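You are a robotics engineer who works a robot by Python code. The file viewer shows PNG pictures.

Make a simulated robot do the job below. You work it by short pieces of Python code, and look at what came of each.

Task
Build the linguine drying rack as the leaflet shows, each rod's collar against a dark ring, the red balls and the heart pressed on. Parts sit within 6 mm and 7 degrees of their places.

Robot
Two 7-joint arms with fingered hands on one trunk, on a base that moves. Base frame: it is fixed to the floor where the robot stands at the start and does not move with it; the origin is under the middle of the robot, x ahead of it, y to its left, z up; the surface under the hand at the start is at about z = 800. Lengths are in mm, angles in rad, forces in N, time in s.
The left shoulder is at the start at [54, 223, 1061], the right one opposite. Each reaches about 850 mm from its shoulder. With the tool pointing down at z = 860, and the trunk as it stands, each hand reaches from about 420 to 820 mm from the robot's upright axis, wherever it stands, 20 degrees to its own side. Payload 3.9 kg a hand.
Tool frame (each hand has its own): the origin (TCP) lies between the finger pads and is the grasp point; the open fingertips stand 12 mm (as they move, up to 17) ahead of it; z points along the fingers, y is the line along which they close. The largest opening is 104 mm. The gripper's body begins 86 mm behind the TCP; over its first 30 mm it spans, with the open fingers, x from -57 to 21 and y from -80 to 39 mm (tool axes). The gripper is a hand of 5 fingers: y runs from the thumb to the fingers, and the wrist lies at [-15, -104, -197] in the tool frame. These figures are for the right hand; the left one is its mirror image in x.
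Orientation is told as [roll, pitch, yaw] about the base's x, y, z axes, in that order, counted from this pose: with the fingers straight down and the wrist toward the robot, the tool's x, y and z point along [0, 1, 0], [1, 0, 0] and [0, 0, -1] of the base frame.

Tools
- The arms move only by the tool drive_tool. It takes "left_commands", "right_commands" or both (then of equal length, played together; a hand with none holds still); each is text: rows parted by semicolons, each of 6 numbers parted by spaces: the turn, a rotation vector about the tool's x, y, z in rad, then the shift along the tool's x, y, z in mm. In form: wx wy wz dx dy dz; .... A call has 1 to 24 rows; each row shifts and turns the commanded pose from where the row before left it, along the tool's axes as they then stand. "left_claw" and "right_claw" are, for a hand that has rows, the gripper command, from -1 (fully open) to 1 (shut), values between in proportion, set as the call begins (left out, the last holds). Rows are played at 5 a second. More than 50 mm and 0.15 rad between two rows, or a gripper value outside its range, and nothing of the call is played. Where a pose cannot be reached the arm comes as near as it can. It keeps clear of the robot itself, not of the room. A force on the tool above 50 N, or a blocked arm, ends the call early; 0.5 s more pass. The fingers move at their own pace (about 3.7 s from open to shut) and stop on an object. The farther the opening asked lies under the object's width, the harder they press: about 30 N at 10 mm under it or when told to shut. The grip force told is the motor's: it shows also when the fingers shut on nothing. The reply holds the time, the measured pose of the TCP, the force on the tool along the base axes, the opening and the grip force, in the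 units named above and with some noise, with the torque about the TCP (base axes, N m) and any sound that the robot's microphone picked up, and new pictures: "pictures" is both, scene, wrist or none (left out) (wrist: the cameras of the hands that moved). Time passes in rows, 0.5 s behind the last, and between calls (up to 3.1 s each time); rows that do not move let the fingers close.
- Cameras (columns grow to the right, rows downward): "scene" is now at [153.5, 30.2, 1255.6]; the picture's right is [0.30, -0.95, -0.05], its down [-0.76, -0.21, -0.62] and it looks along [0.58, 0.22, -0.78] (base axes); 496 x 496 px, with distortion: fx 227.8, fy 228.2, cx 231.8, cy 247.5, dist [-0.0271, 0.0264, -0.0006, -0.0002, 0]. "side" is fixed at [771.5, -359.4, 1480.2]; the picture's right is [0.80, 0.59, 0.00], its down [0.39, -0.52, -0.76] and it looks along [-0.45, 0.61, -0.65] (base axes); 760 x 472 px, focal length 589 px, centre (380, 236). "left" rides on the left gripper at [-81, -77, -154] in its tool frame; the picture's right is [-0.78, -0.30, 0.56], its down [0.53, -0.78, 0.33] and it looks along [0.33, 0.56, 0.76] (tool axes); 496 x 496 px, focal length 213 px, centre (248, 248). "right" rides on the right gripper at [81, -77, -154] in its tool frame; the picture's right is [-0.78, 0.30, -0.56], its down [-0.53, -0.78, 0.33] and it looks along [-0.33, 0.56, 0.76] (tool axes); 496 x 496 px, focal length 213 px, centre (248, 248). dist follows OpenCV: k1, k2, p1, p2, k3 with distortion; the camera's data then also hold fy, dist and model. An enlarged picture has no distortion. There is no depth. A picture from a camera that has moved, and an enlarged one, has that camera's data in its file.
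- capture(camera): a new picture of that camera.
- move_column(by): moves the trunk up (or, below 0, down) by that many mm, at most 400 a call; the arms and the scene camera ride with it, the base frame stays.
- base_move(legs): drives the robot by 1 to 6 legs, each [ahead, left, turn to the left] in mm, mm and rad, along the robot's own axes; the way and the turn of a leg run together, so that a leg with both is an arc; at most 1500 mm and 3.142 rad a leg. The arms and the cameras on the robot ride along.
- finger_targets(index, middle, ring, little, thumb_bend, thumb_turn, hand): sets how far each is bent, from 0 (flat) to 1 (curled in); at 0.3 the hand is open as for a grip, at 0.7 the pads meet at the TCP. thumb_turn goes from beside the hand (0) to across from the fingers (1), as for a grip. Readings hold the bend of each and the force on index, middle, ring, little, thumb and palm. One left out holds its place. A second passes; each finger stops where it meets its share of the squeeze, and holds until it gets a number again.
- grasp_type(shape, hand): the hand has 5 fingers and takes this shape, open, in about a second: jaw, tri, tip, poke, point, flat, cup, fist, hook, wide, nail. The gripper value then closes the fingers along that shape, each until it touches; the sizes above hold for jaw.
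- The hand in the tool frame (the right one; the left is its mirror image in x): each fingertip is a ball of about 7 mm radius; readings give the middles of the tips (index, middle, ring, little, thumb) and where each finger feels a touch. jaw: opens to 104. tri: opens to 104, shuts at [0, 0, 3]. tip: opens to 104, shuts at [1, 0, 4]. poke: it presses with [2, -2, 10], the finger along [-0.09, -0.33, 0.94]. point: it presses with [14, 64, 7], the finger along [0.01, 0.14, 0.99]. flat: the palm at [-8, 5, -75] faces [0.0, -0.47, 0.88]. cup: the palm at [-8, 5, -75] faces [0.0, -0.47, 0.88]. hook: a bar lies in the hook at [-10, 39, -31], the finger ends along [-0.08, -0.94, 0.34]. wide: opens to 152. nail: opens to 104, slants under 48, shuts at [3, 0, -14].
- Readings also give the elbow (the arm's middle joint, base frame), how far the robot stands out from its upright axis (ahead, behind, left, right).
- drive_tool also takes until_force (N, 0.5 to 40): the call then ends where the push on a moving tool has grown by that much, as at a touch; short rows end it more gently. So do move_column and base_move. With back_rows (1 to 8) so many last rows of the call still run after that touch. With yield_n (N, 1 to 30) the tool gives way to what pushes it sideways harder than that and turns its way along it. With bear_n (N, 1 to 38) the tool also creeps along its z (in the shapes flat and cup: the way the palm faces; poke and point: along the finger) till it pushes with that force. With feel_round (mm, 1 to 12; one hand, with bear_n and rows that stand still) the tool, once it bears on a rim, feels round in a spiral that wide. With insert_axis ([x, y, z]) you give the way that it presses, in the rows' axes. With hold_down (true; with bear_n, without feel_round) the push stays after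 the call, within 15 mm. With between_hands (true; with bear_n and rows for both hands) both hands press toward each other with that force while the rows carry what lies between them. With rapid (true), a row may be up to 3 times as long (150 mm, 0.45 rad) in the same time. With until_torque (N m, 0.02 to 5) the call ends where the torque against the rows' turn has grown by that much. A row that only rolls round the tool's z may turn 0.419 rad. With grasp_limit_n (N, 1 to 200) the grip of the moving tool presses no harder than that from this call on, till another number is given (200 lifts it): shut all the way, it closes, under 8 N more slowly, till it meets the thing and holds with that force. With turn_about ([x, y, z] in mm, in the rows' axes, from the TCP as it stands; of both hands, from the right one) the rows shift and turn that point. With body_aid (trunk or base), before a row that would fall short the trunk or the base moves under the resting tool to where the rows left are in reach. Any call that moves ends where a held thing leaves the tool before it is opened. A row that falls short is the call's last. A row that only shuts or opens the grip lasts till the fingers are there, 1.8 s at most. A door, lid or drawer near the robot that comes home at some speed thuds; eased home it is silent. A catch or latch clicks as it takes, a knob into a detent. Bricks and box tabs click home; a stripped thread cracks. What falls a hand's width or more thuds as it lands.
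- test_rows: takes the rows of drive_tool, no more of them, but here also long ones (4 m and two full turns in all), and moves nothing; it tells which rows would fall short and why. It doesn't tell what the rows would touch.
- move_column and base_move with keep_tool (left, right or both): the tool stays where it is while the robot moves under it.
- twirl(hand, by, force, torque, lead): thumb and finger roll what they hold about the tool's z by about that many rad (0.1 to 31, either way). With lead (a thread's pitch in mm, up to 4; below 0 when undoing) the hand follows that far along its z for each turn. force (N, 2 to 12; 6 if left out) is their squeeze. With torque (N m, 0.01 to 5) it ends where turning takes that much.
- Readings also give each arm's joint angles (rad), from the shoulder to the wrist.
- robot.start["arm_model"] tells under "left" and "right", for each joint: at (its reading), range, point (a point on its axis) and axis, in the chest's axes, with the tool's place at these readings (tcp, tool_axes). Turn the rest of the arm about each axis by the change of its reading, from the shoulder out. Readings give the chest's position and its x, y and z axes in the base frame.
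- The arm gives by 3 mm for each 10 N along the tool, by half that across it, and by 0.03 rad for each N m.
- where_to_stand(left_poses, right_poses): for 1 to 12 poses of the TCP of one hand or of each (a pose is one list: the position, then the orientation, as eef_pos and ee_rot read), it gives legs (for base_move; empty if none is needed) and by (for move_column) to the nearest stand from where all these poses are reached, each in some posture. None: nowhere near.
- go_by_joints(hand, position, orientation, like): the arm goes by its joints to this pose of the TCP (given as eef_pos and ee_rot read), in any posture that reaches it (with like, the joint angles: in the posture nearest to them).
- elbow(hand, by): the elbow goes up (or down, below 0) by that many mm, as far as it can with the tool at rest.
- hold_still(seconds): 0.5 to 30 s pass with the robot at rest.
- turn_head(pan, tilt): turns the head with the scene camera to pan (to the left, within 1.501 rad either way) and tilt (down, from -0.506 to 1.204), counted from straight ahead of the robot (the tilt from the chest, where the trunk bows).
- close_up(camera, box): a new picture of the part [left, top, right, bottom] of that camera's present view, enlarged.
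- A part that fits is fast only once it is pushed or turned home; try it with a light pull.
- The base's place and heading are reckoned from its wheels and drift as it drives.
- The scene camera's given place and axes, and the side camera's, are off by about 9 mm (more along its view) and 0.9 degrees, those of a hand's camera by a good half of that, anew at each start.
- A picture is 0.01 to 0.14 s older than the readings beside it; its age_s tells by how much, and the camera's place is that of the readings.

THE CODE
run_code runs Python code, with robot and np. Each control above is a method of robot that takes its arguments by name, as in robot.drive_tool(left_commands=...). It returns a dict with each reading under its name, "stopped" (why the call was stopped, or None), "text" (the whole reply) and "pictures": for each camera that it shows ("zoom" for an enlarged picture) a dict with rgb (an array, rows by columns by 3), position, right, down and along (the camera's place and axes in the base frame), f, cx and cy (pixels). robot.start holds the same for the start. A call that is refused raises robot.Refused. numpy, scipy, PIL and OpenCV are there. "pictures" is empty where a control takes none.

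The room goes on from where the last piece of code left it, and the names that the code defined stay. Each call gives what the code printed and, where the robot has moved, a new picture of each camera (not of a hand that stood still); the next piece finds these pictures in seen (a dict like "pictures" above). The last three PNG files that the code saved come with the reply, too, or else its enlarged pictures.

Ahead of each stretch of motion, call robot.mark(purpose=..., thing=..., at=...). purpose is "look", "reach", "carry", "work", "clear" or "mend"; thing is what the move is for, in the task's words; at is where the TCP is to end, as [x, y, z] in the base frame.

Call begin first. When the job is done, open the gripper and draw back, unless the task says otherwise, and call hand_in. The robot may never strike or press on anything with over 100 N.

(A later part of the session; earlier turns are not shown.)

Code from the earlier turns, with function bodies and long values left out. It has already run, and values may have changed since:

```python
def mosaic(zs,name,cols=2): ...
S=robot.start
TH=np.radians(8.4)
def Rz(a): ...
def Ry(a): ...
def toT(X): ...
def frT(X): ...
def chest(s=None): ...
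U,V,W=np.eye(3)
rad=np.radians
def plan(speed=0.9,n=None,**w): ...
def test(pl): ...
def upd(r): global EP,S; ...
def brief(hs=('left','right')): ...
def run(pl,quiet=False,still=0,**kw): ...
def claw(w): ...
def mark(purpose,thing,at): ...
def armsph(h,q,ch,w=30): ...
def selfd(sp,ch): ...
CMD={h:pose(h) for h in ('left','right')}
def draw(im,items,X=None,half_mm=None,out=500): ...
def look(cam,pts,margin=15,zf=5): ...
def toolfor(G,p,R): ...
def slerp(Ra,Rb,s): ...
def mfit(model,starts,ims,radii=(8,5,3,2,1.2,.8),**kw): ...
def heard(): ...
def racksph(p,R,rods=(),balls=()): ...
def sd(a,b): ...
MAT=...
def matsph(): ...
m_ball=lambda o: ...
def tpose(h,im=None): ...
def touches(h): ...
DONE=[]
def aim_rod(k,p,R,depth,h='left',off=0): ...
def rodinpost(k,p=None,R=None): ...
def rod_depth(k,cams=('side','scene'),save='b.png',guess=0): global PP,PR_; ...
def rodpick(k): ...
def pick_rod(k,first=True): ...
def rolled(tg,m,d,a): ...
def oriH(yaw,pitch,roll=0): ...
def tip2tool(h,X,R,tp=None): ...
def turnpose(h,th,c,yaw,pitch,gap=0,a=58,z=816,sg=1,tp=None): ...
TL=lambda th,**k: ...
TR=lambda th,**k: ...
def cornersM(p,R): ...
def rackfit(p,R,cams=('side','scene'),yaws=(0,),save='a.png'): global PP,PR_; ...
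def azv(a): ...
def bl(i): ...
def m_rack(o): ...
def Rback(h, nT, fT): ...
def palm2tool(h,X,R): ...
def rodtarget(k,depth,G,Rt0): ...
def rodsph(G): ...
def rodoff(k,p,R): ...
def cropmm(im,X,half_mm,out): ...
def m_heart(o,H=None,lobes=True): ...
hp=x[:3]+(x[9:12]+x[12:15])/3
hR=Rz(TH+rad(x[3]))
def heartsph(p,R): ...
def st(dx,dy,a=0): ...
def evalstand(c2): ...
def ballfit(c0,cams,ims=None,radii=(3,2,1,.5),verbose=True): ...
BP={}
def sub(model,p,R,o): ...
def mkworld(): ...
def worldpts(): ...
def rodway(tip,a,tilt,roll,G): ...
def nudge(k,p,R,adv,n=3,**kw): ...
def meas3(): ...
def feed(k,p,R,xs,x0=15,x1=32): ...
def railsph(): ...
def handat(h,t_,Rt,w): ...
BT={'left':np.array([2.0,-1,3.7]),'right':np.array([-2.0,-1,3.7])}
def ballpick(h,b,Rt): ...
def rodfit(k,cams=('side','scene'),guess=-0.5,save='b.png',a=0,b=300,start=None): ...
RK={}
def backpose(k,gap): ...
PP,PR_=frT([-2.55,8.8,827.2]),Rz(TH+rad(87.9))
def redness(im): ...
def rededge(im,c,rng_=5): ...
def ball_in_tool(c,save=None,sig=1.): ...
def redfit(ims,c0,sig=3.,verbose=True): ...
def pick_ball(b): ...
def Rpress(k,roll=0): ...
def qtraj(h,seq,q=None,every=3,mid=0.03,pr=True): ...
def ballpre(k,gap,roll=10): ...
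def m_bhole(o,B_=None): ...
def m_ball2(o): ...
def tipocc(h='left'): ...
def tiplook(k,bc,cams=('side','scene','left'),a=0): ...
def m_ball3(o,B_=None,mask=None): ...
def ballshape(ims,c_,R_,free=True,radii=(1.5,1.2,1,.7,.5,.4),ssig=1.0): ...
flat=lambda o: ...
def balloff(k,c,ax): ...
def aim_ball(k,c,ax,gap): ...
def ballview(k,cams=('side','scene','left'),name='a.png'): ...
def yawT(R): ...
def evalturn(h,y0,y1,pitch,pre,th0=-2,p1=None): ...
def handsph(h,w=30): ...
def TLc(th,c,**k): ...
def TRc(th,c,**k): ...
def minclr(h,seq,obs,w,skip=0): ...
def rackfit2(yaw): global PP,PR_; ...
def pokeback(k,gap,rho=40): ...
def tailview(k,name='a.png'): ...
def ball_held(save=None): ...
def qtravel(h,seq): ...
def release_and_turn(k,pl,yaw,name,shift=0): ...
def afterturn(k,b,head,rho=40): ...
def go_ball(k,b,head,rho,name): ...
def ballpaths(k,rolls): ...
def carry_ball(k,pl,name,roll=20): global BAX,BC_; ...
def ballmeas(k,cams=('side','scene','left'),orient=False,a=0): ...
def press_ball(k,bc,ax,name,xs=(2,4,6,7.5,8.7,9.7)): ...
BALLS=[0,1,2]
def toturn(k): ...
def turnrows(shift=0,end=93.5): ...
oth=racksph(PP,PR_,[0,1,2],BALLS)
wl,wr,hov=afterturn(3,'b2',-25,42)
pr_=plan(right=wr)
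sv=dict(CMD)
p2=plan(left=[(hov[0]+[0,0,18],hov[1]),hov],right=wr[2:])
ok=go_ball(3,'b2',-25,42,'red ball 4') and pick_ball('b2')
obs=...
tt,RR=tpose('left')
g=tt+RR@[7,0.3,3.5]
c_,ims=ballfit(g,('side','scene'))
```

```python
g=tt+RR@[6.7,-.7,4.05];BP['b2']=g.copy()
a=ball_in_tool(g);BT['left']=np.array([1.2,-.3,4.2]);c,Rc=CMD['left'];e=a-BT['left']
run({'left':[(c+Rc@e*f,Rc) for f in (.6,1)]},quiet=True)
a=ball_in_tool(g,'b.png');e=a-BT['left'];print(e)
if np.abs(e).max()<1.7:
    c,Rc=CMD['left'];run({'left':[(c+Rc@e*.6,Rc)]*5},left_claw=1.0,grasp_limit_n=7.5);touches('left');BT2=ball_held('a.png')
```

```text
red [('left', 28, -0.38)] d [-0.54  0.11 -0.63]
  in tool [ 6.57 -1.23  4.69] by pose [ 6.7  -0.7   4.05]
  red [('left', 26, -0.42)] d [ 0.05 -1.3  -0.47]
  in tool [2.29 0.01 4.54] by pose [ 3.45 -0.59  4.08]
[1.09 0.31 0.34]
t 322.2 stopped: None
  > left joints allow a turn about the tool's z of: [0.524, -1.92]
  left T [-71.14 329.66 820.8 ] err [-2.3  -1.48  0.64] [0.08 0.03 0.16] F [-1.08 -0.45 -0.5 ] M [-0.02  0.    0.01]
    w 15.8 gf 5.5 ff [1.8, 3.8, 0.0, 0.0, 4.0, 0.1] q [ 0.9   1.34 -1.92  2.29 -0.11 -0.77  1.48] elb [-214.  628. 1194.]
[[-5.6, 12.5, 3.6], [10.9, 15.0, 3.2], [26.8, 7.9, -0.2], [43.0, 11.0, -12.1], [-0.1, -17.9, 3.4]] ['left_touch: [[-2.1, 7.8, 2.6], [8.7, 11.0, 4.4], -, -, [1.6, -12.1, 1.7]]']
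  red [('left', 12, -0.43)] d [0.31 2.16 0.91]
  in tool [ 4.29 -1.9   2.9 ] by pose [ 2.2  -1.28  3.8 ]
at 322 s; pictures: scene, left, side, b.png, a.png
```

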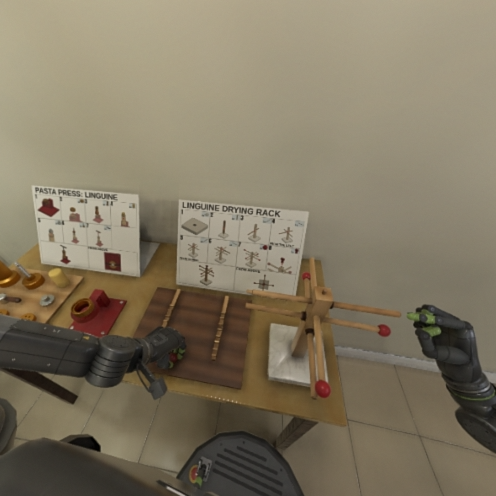

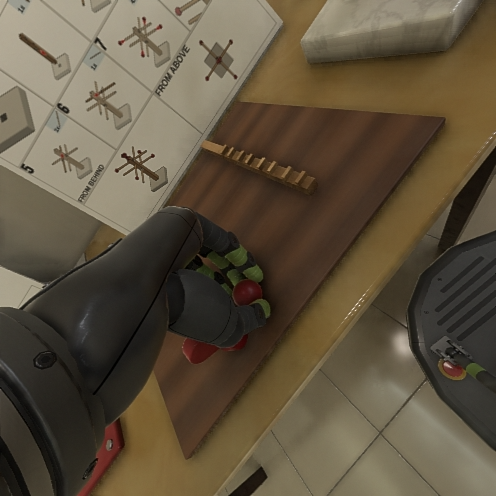

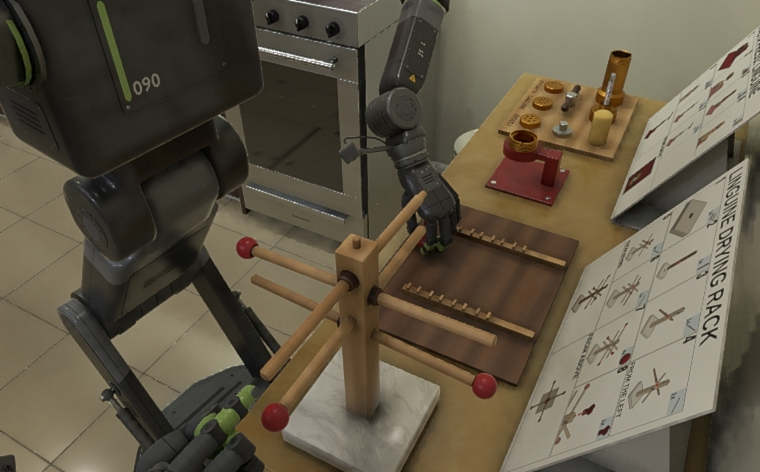

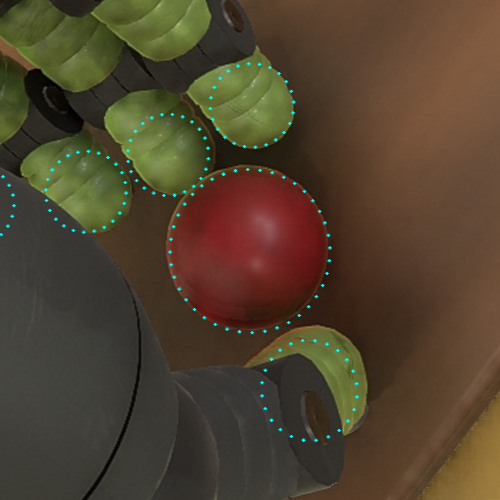

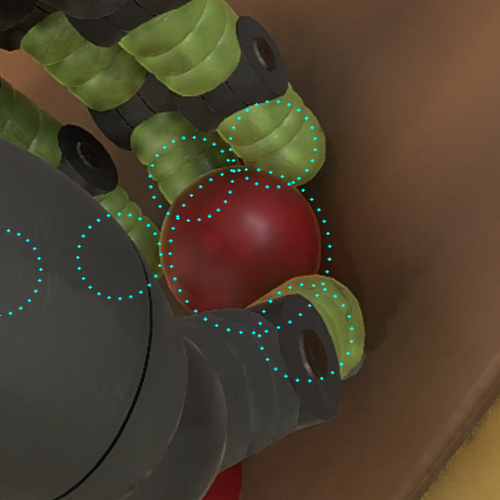

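```python
def ball_held(save=None,g=None):
    ft=np.array(S['left_fingertips']);g=np.array([2.2,(ft[0,1]+ft[1,1])/4+ft[4,1]/2+.8,3.8]) if g is None else np.array(g,float)
    tt,RR=tpose('left');im=look('left',tt+RR@g,25,4);tt,RR=tpose('left',im);im['occ']=np.array([np.r_[tt+RR@(ft[4]+o_),r_] for o_,r_ in (((0,0,0),8.5),((0,-2,-8),9),((0,-4,-16),10),((0,-7,-26),10))])
    c,_=mfit(m_ball3,[(tt+RR@(g+np.array(o_)),RR) for o_ in ((0,0,0),(1.5,0,0),(0,1.5,0),(-1.5,-1,0))],[im],radii=(2,1.2,.7,.4),sig=(5,5,.05,1e-5,1e-5,1e-5))
    if save: mosaic([draw(im,[(m_ball3,c,RR)],c,40,500)],save,1)
    print('  held at',(c-tt)@RR);return (c-tt)@RR
a0=ball_held(None,[5.7,-1.3,3.8])
mark('carry','red ball 4',ballpre(3,-12,25)[0]);c,Rc=CMD['left']
run({'left':[(c+[0,0,z],Rc) for z in (1,2.5,4,4.5)]});touches('left');a1=ball_held('a.png',a0)
```

```text
scores [np.float64(0.41), np.float64(0.41), np.float64(0.41), np.float64(0.4)]
  fit [('left', 31, 0.16)] d [ 0.    0.03 -0.  ] [-0. -0.  0.]
  held at [6.66 0.26 3.8 ]
t 323.2 stopped: None
  > left joints allow a turn about the tool's z of: [0.524, -1.745]
  left T [-71.99 330.79 825.4 ] err [-3.14 -0.34  0.74] [0.08 0.03 0.16] F [-0.34 -0.25 -1.  ] M [ 0.03 -0.05  0.01]
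    w 15.8 gf 5.0 ff [1.9, 3.7, 0.0, 0.0, 4.0, 0.0] q [ 0.91  1.35 -1.92  2.3  -0.1  -0.78  1.47] elb [-216.  628. 1201.]
[[-5.6, 12.5, 3.6], [10.9, 15.0, 3.2], [26.8, 7.9, -0.2], [43.0, 11.0, -12.1], [-0.1, -17.9, 3.4]] ['left_touch: [[-2.2, 8.0, 3.0], [8.9, 11.1, 4.4], -, -, [1.8, -12.2, 2.6]]']
  scores [np.float64(0.41), np.float64(0.41), np.float64(0.41), np.float64(0.41)]
  fit [('left', 33, 0.11)] d [ 0.01  0.01 -0.  ] [-0. -0. -0.]
  held at [6.78 0.15 3.8 ]
at 323 s; pictures: scene, left, side, a.png
```

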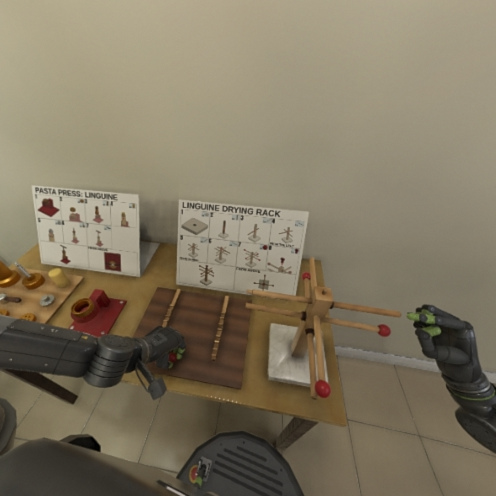

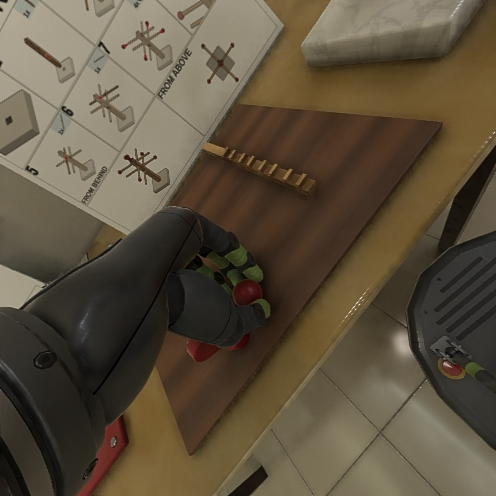

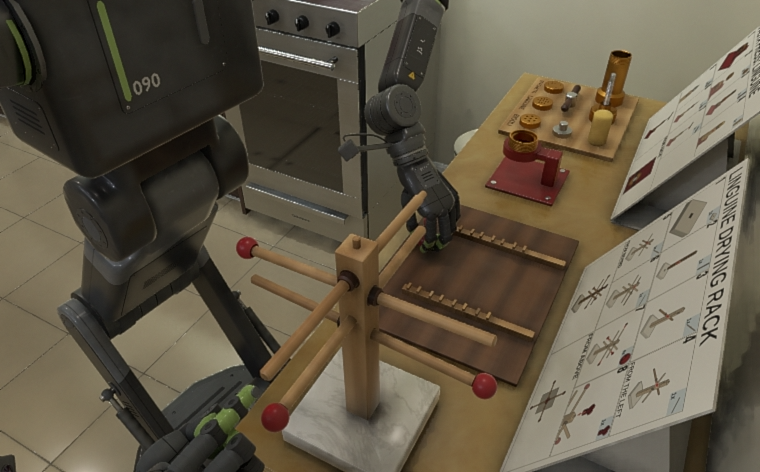

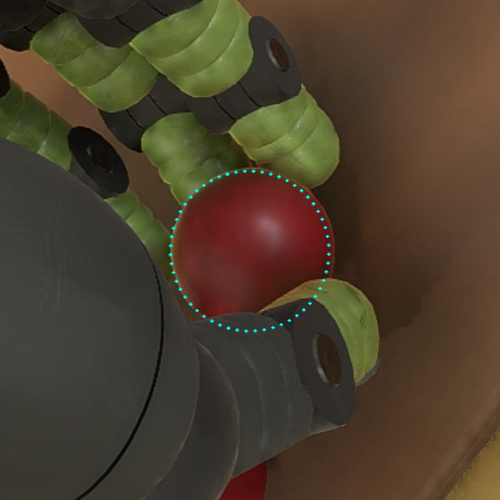

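```python
a1=np.mean([ball_held(None,a1) for i in range(2)],0)
upd(robot.hold_still(seconds=2));brief(['left']);touches('left')
a2=np.mean([ball_held('a.png',a1) for i in range(2)],0);print(a1,a2)
```

```text
scores [np.float64(0.43), np.float64(0.41), np.float64(0.41), np.float64(0.4)]
  fit [('left', 38, 0.16)] d [ 0.02  0.07 -0.  ] [ 0. -0. -0.]
  held at [5.74 0.13 3.8 ]
  scores [np.float64(0.42), np.float64(0.41), np.float64(0.41), np.float64(0.41)]
  fit [('left', 33, 0.14)] d [-0.01  0.02 -0.  ] [-0. -0.  0.]
  held at [6.74 0.18 3.8 ]
t 325.2 stopped: None
  left T [-72.11 330.61 825.3 ] err [-3.27 -0.53  0.64] [0.08 0.03 0.16] F [-0.02 -0.81 -0.3 ] M [ 0.01 -0.02  0.02]
    w 15.7 gf 5.9 ff [1.5, 4.3, 0.0, 0.0, 4.4, 0.0] q [ 0.91  1.35 -1.92  2.3  -0.1  -0.77  1.47] elb [-216.  628. 1201.]
[[-5.6, 12.5, 3.6], [10.9, 15.5, 4.4], [26.8, 7.9, -0.2], [43.0, 11.0, -12.1], [0.6, -17.2, 3.1]] ['left_touch: [[-2.2, 9.2, 4.1], [9.0, 11.2, 3.6], -, -, [2.6, -12.0, 2.3]]']
  scores [np.float64(0.42), np.float64(0.42), np.float64(0.42), np.float64(0.4)]
  fit [('left', 31, 0.13)] d [-0.03  0.   -0.  ] [-0. -0.  0.]
  held at [6.71 0.63 3.8 ]
  scores [np.float64(0.41), np.float64(0.41), np.float64(0.4), np.float64(0.4)]
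  fit [('left', 31, 0.09)] d [ 0.    0.01 -0.  ] [-0. -0.  0.]
  held at [6.73 0.64 3.8 ]
[6.24 0.15 3.8 ] [6.72 0.64 3.8 ]
at 325 s; pictures: scene, side, a.png
```

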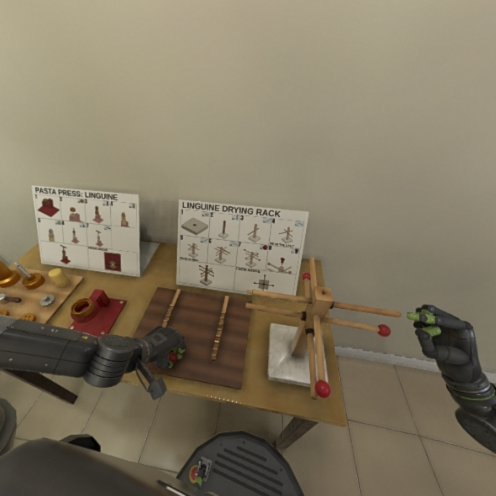

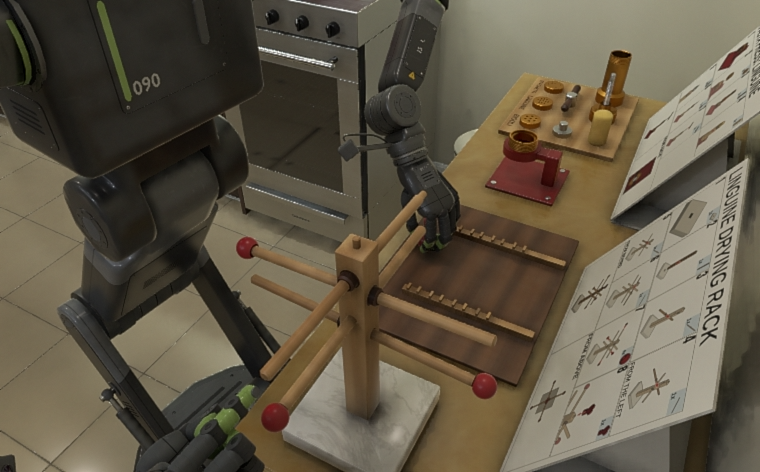

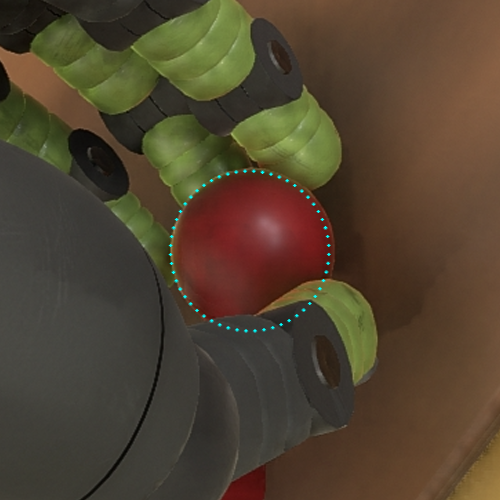

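```python
BT2=np.array([6.0,0,3.3]);pl=ballpaths(3,(25,))
e,beh=tailview(3,'b.png');d=RK[3][1][:,2];cr,Rr=CMD['right'];n_=len(pl['left'])
pl['right']=[CMD['right']]*(n_-6)+plan(right=[(cr-e+d*(beh-11.5),Rr)],n=6)['right']
okc=minclr('left',pl['left'],obs,15,1)>8;r=test(pl)
if okc and r['text'].startswith('every'):
    run(pl);touches('left');BC_=ball_held(None,BT2);BAX=W*1.0
    tailview(3,'b.png');bc,ax=ballmeas(3,orient=True)
```

```text
2.61 m0.14 e0 25 240 -50 20 20 20 [ 0.77  1.23 -1.57  2.09  1.15  0.77  1.  ]
2.63 m0.14 e0 25 215 -50 20 20 20 [ 0.58  1.22 -1.34  2.09  1.08  0.7   1.05]
3.26 m0.15 e0 25 270 -50 20 20 20 [ 1.    1.22 -1.83  2.09  1.22  0.84  0.96]
3.94 m0.13 e0 25 215 -35 15 20 18 [-0.2   0.81 -0.28  2.09 -0.16  0.4   2.1 ]
finger centre: behind 22.1 side 0.1 up -0.6
left rack [6, 19, 35, 51, 56, 56, 58, 69, 76, 71, 69, 65, 63, 65, 62, 58, 54, 44, 22, 11] marble 158
every row is in reach
left fingertips at the last pose, as now bent (base frame): [[480.0, 140.0, 1083.0], [491.0, 141.0, 1069.0], [490.0, 145.0, 1051.0], [497.0, 158.0, 1038.0], [456.0, 138.0, 1065.0]]
right fingertips at the last pose, as now bent (base frame): [[513.0, -188.0, 1068.0], [513.0, -233.0, 1043.0], [520.0, -237.0, 1027.0], [526.0, -240.0, 1014.0], [504.0, -230.0, 1056.0]]
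t 329.6 stopped: None
  > left joints allow a turn about the tool's z of: [5.061, -0.698]
  > right joints allow a turn about the tool's z of: [1.745, -1.396]
  left T [   1.18  175.94 1072.2 ] err [-0.41 -0.7   0.59] [0.28 0.19 0.31] F [-0.47  0.27 -0.5 ] M [0.   0.   0.02]
    w 15.2 gf 7.2 ff [1.8, 5.5, 0.0, 0.0, 5.9, 0.1] q [ 0.66  1.23 -1.44  2.1   1.13  0.72  1.  ] elb [-205.  616. 1158.]
  right T [  -4.49 -160.23 1064.7 ] err [ 0.82 -1.77 -1.8 ] [-0.04 -0.09 -0.03] F [-0.2   0.03  0.3 ] M [ 0.02 -0.01  0.01]
    w 0.1 gf 0.0 ff [0.0, 0.0, 0.1, 0.0, 0.1, 0.1] q [ 1.04  1.06 -1.96  1.6  -2.06 -1.45 -1.91] elb [-287. -414. 1161.]
[[-5.6, 12.5, 3.6], [10.9, 15.5, 4.4], [26.8, 7.9, -0.2], [43.0, 11.0, -12.1], [0.6, -17.2, 3.1]] ['left_touch: [[-2.2, 9.1, 3.1], [9.9, 10.2, 3.6], -, -, [2.2, -11.6, 2.6]]']
  scores [np.float64(0.51), np.float64(0.5), np.float64(0.5), np.float64(0.5)]
  fit [('left', 37, 0.13)] d [-0.02 -0.04 -0.  ] [ 0. -0.  0.]
  held at [6.47 0.55 3.3 ]
finger centre: behind 11.4 side 0.8 up -1.2
  fit [('side', 53, 0.09), ('scene', 59, 0.07)] d [-0.07 -1.24  0.2 ] [ 0.04 -0.13 -0.  ]
  shifts [[-0.2, -0.4, -0.4], [0.0, 0.0, -0.0], [0.4, -0.0, 1.5]] [[-0.0, -0.0, -0.0], [0.0, 0.0, -0.0], [-0.2, 0.0, 0.1]]
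  scores [np.float64(0.49), np.float64(0.49), np.float64(0.49), np.float64(0.49)]
  fit [('side', 85, 0.12), ('scene', 32, 0.13), ('left', 34, 0.22)] d [0.04 0.02 0.02] [ 0.08 -0.11  0.  ]
  in tool [ 7.46 -0.82  2.23] [ 2.22 -1.19]
ball mouth gap 13.6  side(+u) -0.63 up -1.74 | axis side 0.1 up -2.8
at 330 s; pictures: scene, right, left, side, b.png, a.png
```

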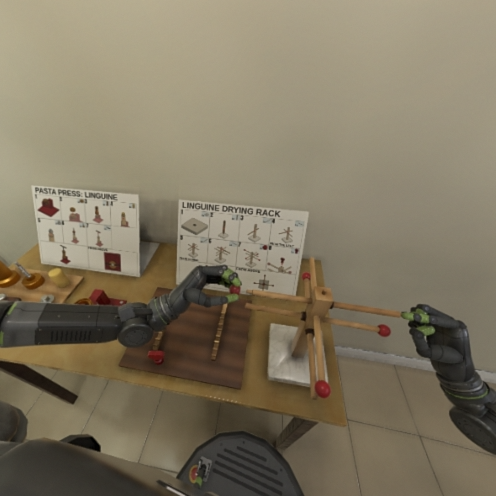

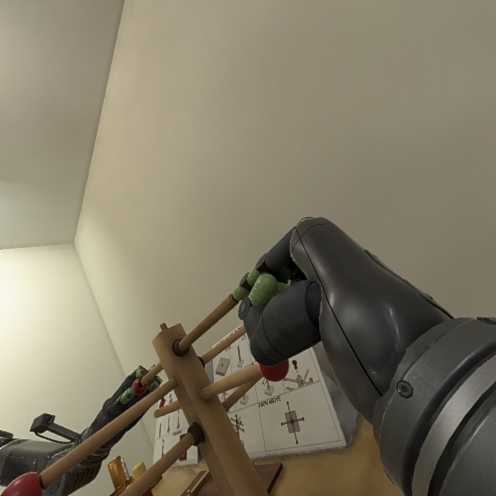

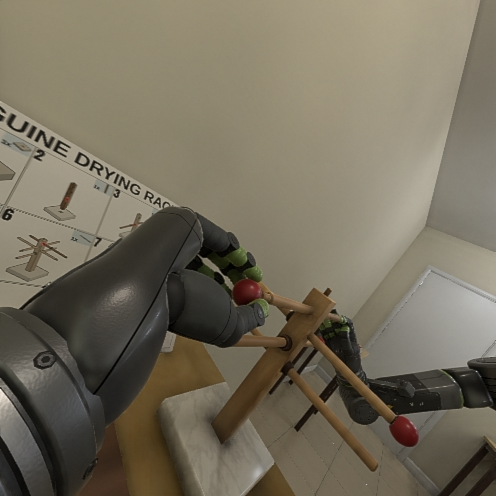

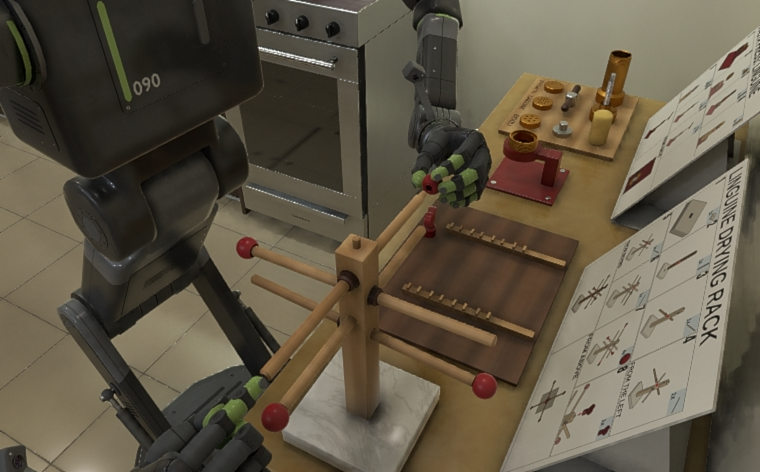

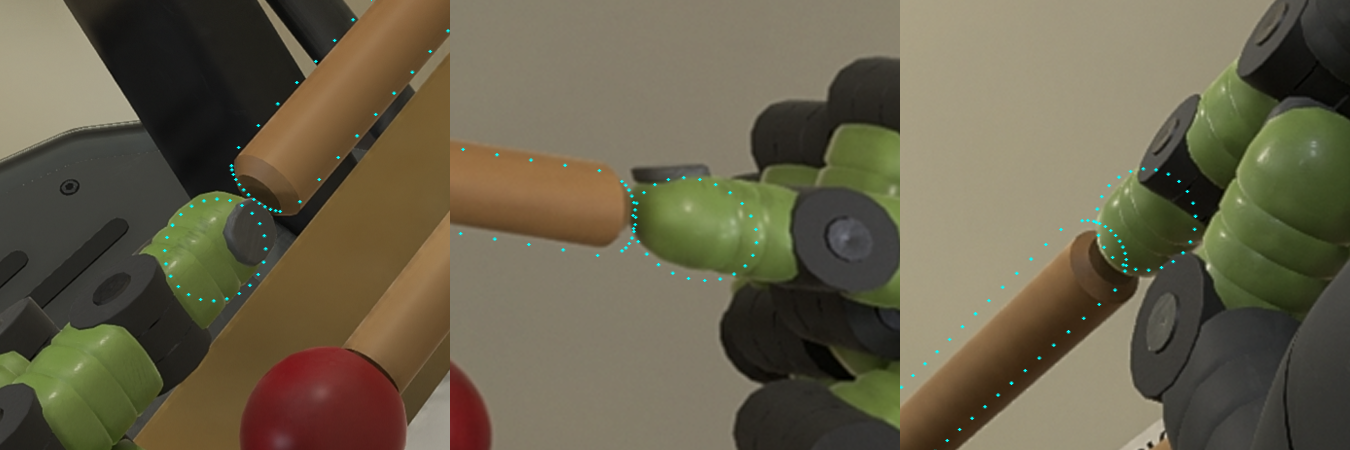

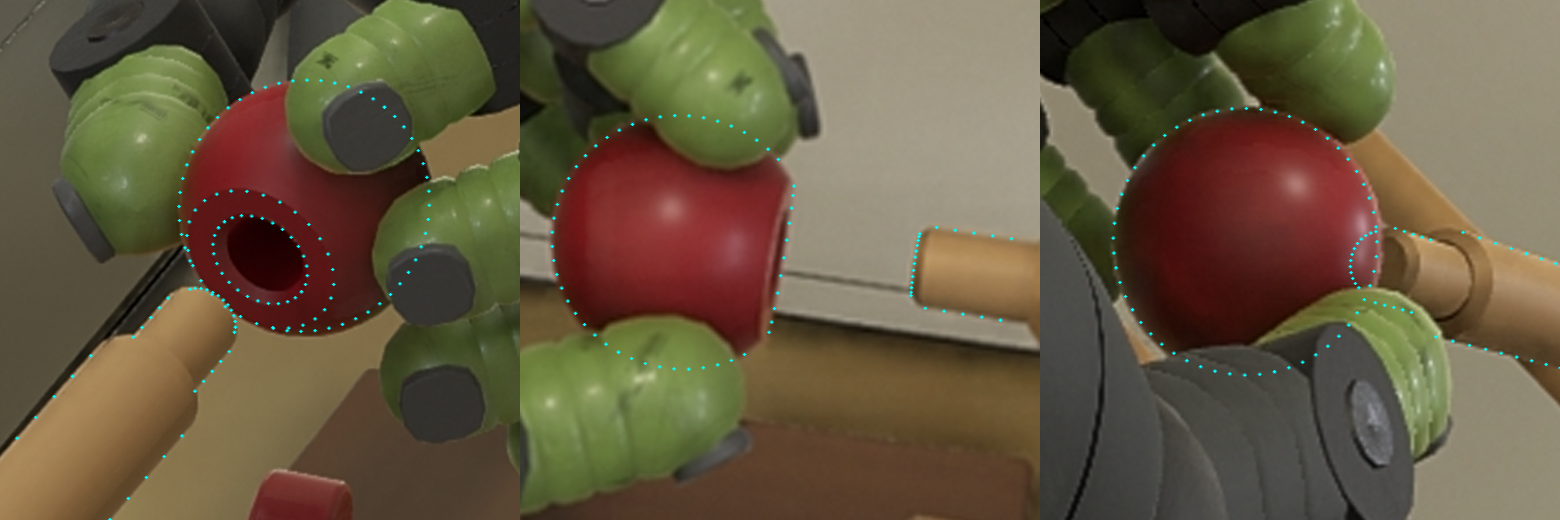

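```python
tt,RR=tpose('left');BAX=ax@RR
d=RK[3][1][:,2];cr,Rr=CMD['right']
run(plan(left=[aim_ball(3,bc+[0,0,.5],ax,4)],right=[(cr+d*2.9+[0,0,.4],Rr)],n=4))
tailview(3,'b.png');bc,ax=ballmeas(3)
```

```text
t 330.7 stopped: None
  > left joints allow a turn about the tool's z of: [5.061, -0.873]
  > right joints allow a turn about the tool's z of: [1.745, -1.396]
  left T [   3.65  166.68 1072.8 ] err [ 1.68 -0.59  0.54] [0.07 0.11 0.29] F [0.03 0.2  0.8 ] M [ 0.    0.03 -0.01]
    w 15.2 gf 7.0 ff [1.8, 5.4, 0.1, 0.1, 6.2, 0.0] q [ 0.64  1.18 -1.44  2.08  1.14  0.76  0.99] elb [-197.  609. 1143.]
  right T [  -4.45 -157.91 1065.5 ] err [ 0.78 -2.34 -1.39] [-0.04 -0.09 -0.03] F [0.09 0.59 0.8 ] M [-0.   -0.01 -0.01]
    w 0.1 gf 0.1 ff [0.0, 0.0, 0.0, 0.1, 0.1, 0.0] q [ 1.04  1.06 -1.96  1.61 -2.06 -1.45 -1.91] elb [-287. -414. 1161.]
finger centre: behind 8.8 side -0.4 up -1.0
  fit [('side', 59, 0.06), ('scene', 46, 0.08)] d [-0.09 -0.03 -0.95] [ 0.03 -0.08 -0.  ]
  shifts [[0.0, -0.0, 0.0], [0.0, -0.0, -0.1], [0.1, 0.0, 1.4]] [[0.0, -0.0, 0.0], [0.1, -0.0, -0.1], [-0.4, 0.0, 0.2]]
  scores [np.float64(0.39), np.float64(0.39), np.float64(0.39), np.float64(0.39)]
  fit [('side', 71, 0.11), ('scene', 31, 0.19), ('left', 30, 0.44)] d [0.03 0.04 0.02] [ 0.15 -0.04  0.  ]
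  in tool [ 8.44 -0.3   0.9 ] [ 2.2  -1.45]
ball mouth gap 4.9  side(+u) 0.10 up -1.54 | axis side -0.4 up 0.3
at 331 s; pictures: scene, left, side, b.png, a.png
```

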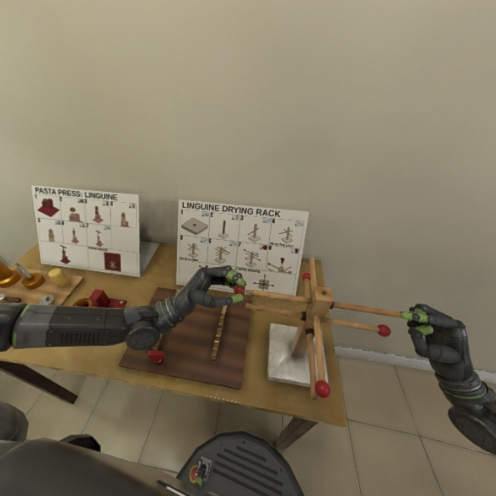

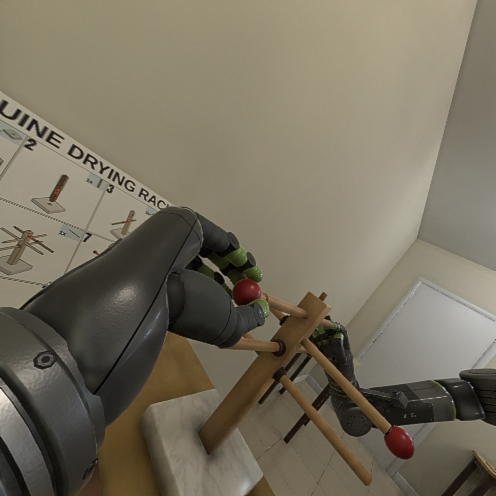

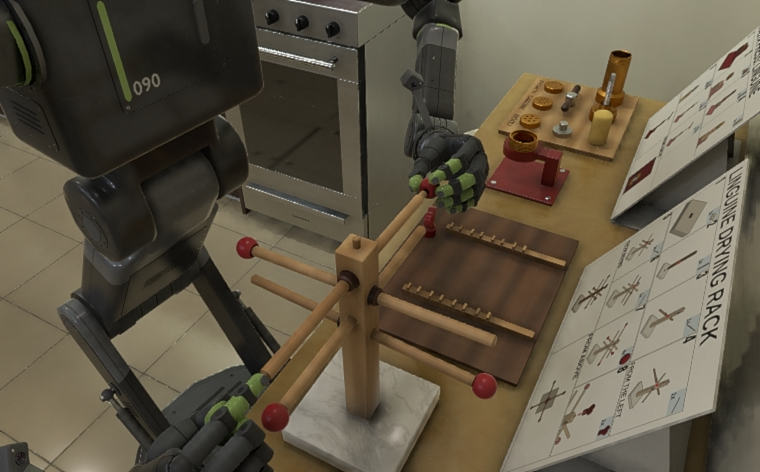

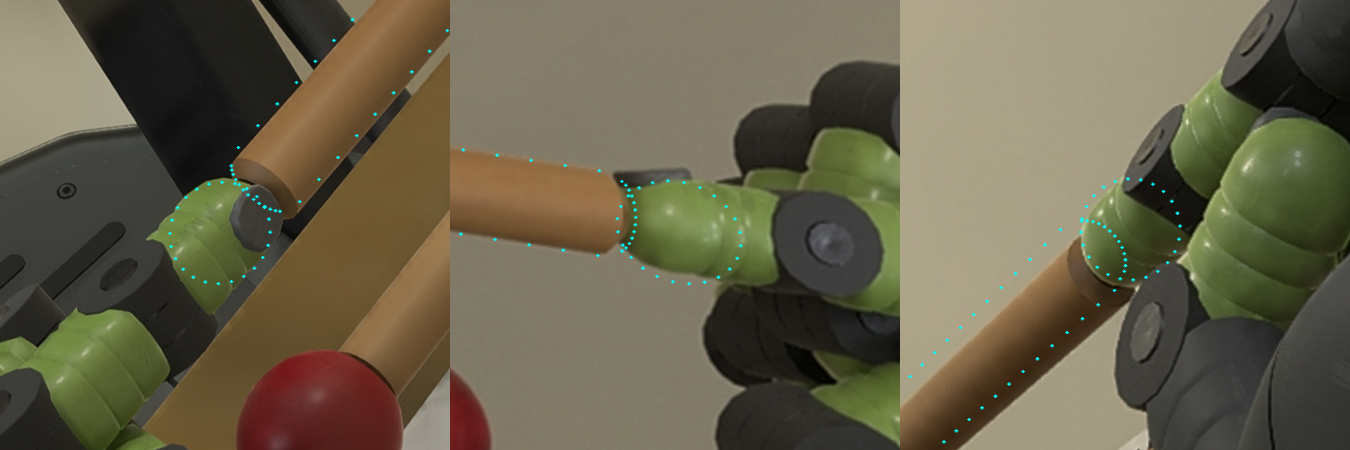

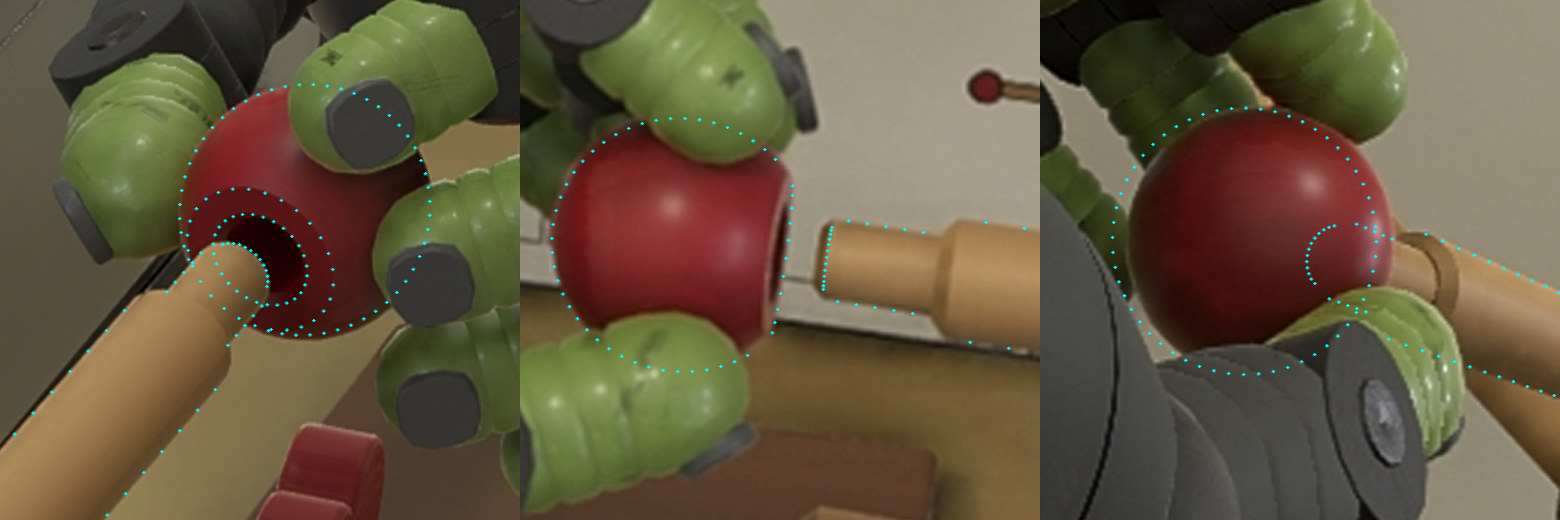

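```python
ok=press_ball(3,bc+[0,0,.3]-RK[3][1][:,2]*.6,ax,'red ball 4',xs=(2,4,6,7.5,8.7,9.7,10.5));print(ok)
```

```text
None [0.03 0.2  0.3 ] [-1.    0.75  0.1 ] [0.1, 0.1, 0.0, 0.0, 0.1, 0.0]
t 334.4 stopped: None
  > left joints allow a turn about the tool's z of: [6.283, -1.047]
  > heard: snap
  left T [   0.31  144.03 1074.6 ] err [-0.94 -2.5   1.  ] [0.02 0.05 0.27] F [-0.91 -1.38  0.  ] M [-0.   -0.01  0.03]
    w 14.4 gf 7.2 ff [0.6, 3.5, 0.0, 0.0, 4.6, 0.0] q [ 0.63  1.13 -1.41  2.1   1.2   0.71  0.9 ] elb [-188.  597. 1130.]
[[-5.7, 8.9, 3.7], [10.7, 13.6, 3.8], [26.8, 7.9, -0.2], [42.5, 10.0, -12.3], [0.0, -14.3, 1.9]] ['left_touch: [[-2.0, 6.7, -1.7], [9.4, 10.8, 1.1], -, -, [1.5, -9.4, -2.3]]']
[ 0.24 -0.44  0.2 ] [0.0, 0.1, 0.1, 0.0, 0.1, 0.0]
[[2.1, 0.8, 2.2], [-9.2, -4.5, -46.5], [-24.7, -6.9, -55.7], [-37.7, -8.6, -60.6], [6.4, -2.6, -41.5]] []
True
at 334 s; pictures: scene, left, side, a.png
```

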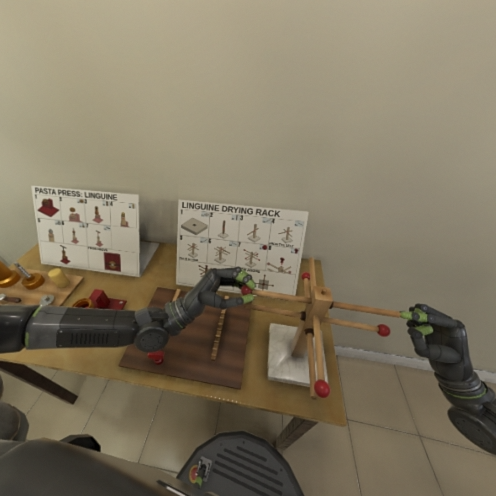

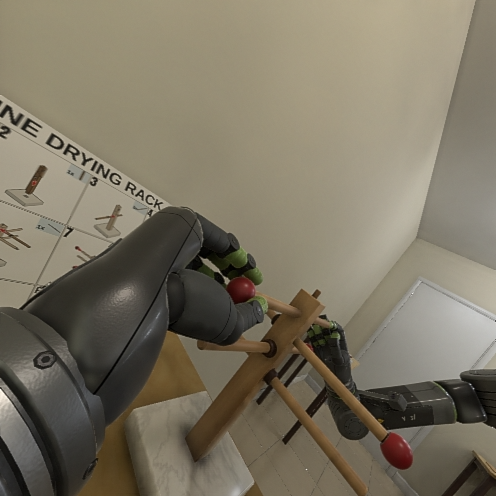

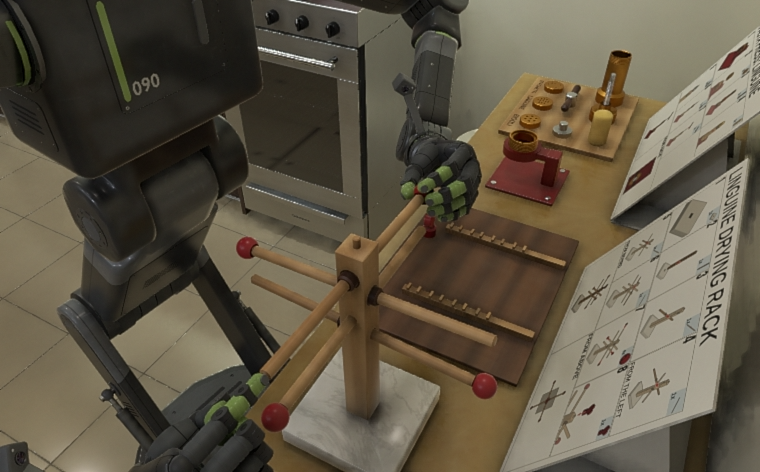

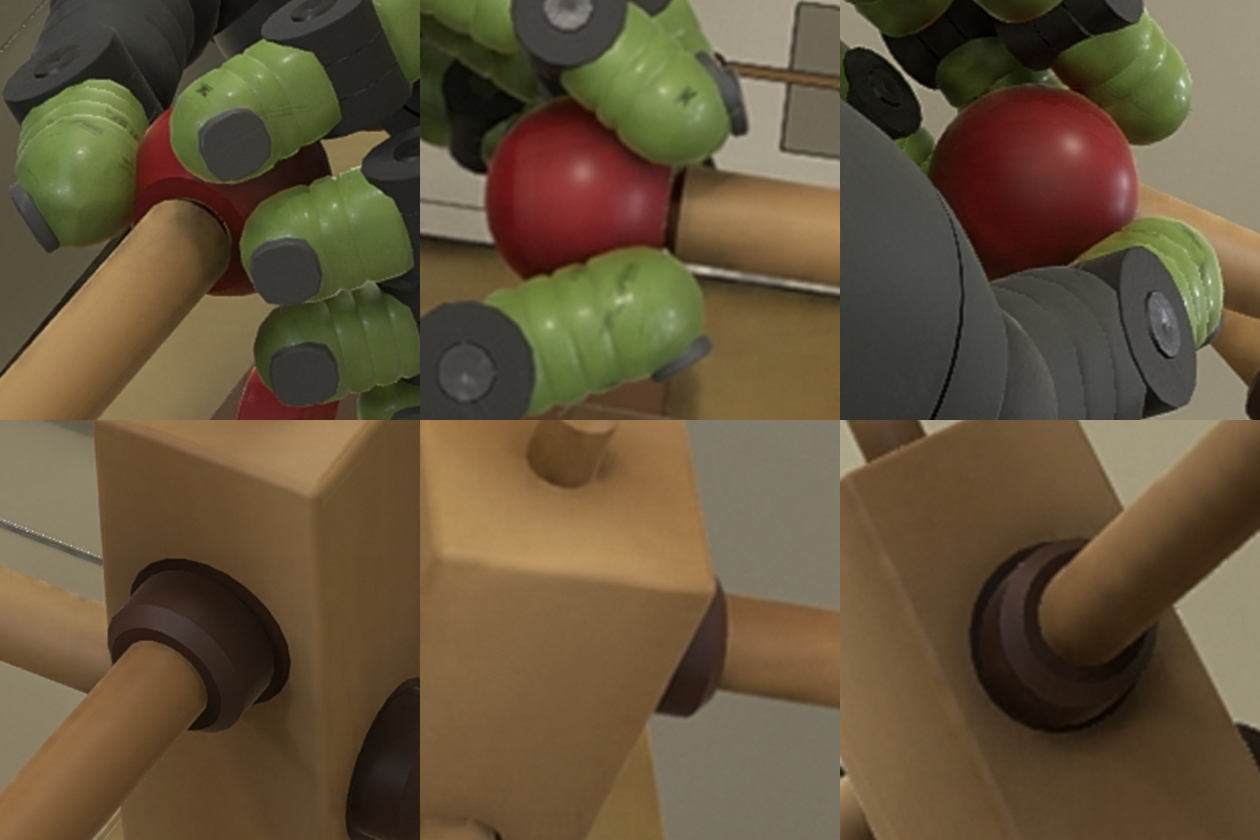

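```python
upd(robot.hold_still(seconds=.6));print(np.array(S['left_force'])@Rz(TH),heard(),[l for l in S['text'].split('\n') if 'mean' in l]);BALLS=[0,1,2,3]
X8=frT([262,55,945]);XA=frT([203,108,845]);XF=frT([205,310,848])
mosaic([draw(look(c,X,55,6),[],X,s,560) for c,X,s in (('scene',X8,55),('scene',XA,45),('side',X8,60),('side',XF,55))],'a.png',2)
def heartpick(lean,zg=37,xo=1.5):
    Rt=oriH(yawT(hR),0)@Ry(rad(-lean));return hp+[0,0,zg]-Rt@[xo,-.3,3.7],Rt
cl,Rl=CMD['left'];d=RK[3][1][:,2];rk=racksph(PP,PR_,DONE,BALLS);TOP=PP+[0,0,270]
for lean in (0,15,30,40):
    t_,Rt=heartpick(lean);Gh=((hp-t_)@Rt,Rt.T@hR);tp_,Rp_=toolfor(Gh,TOP,PR_)
    w1=[(cl+d*35,Rl),(frT([-35,310,980]),slerp(Rl,Rt,.5)),(t_-Rt[:,2]*55,Rt),(t_,Rt)]
    w2=[(t_+[0,0,40],Rt),(frT([-30,300,1060]),slerp(Rt,Rp_,.5)),(frT([-8,170,1160]),Rp_),(tp_+[0,0,25],Rp_),(tp_,Rp_)]
    pl=plan(left=w1+w2);tr,mm_,em,q=qtravel('left',pl['left']);sp=armsph('left',q,chest(),12)
    print(lean,'travel %.1f m %.2f e %.0f'%(tr,mm_,em),q.round(2),'self %.0f'%selfd(sp,chest()),'low',(lambda s:(s[:,2]-s[:,3]).min())(handat('left',t_,Rt,24)).round(),'rail %.0f'%sd(handat('left',t_,Rt,24),MAT['rail']),'rack %.0f'%sd(sp,rk))
```

```text
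[-0.21 -2.8   0.  ] [] ['left_mean force: [-0.54, -2.56, 0.35]', 'right_mean force: [-0.04, 0.13, 0.3]']
0 travel 11.6 m 0.02 e 371 [-1.12  2.55  1.42  2.07  1.35 -1.57  2.05] self 169 low 835.0 rail 13 rack 90
15 travel 7.7 m 0.02 e 457 [-0.17  2.55  0.37  2.36  2.84  0.25  0.91] self 128 low 831.0 rail 11 rack 184
30 travel 6.3 m 0.02 e 376 [-0.27  2.55  0.45  2.46  2.84  0.58  0.63] self 100 low 825.0 rail 6 rack 172
40 travel 5.8 m 0.02 e 324 [-0.44  2.55  0.54  2.49  2.84  0.75  0.48] self 95 low 820.0 rail 3 rack 150
at 335 s; pictures: scene, side, a.png
```

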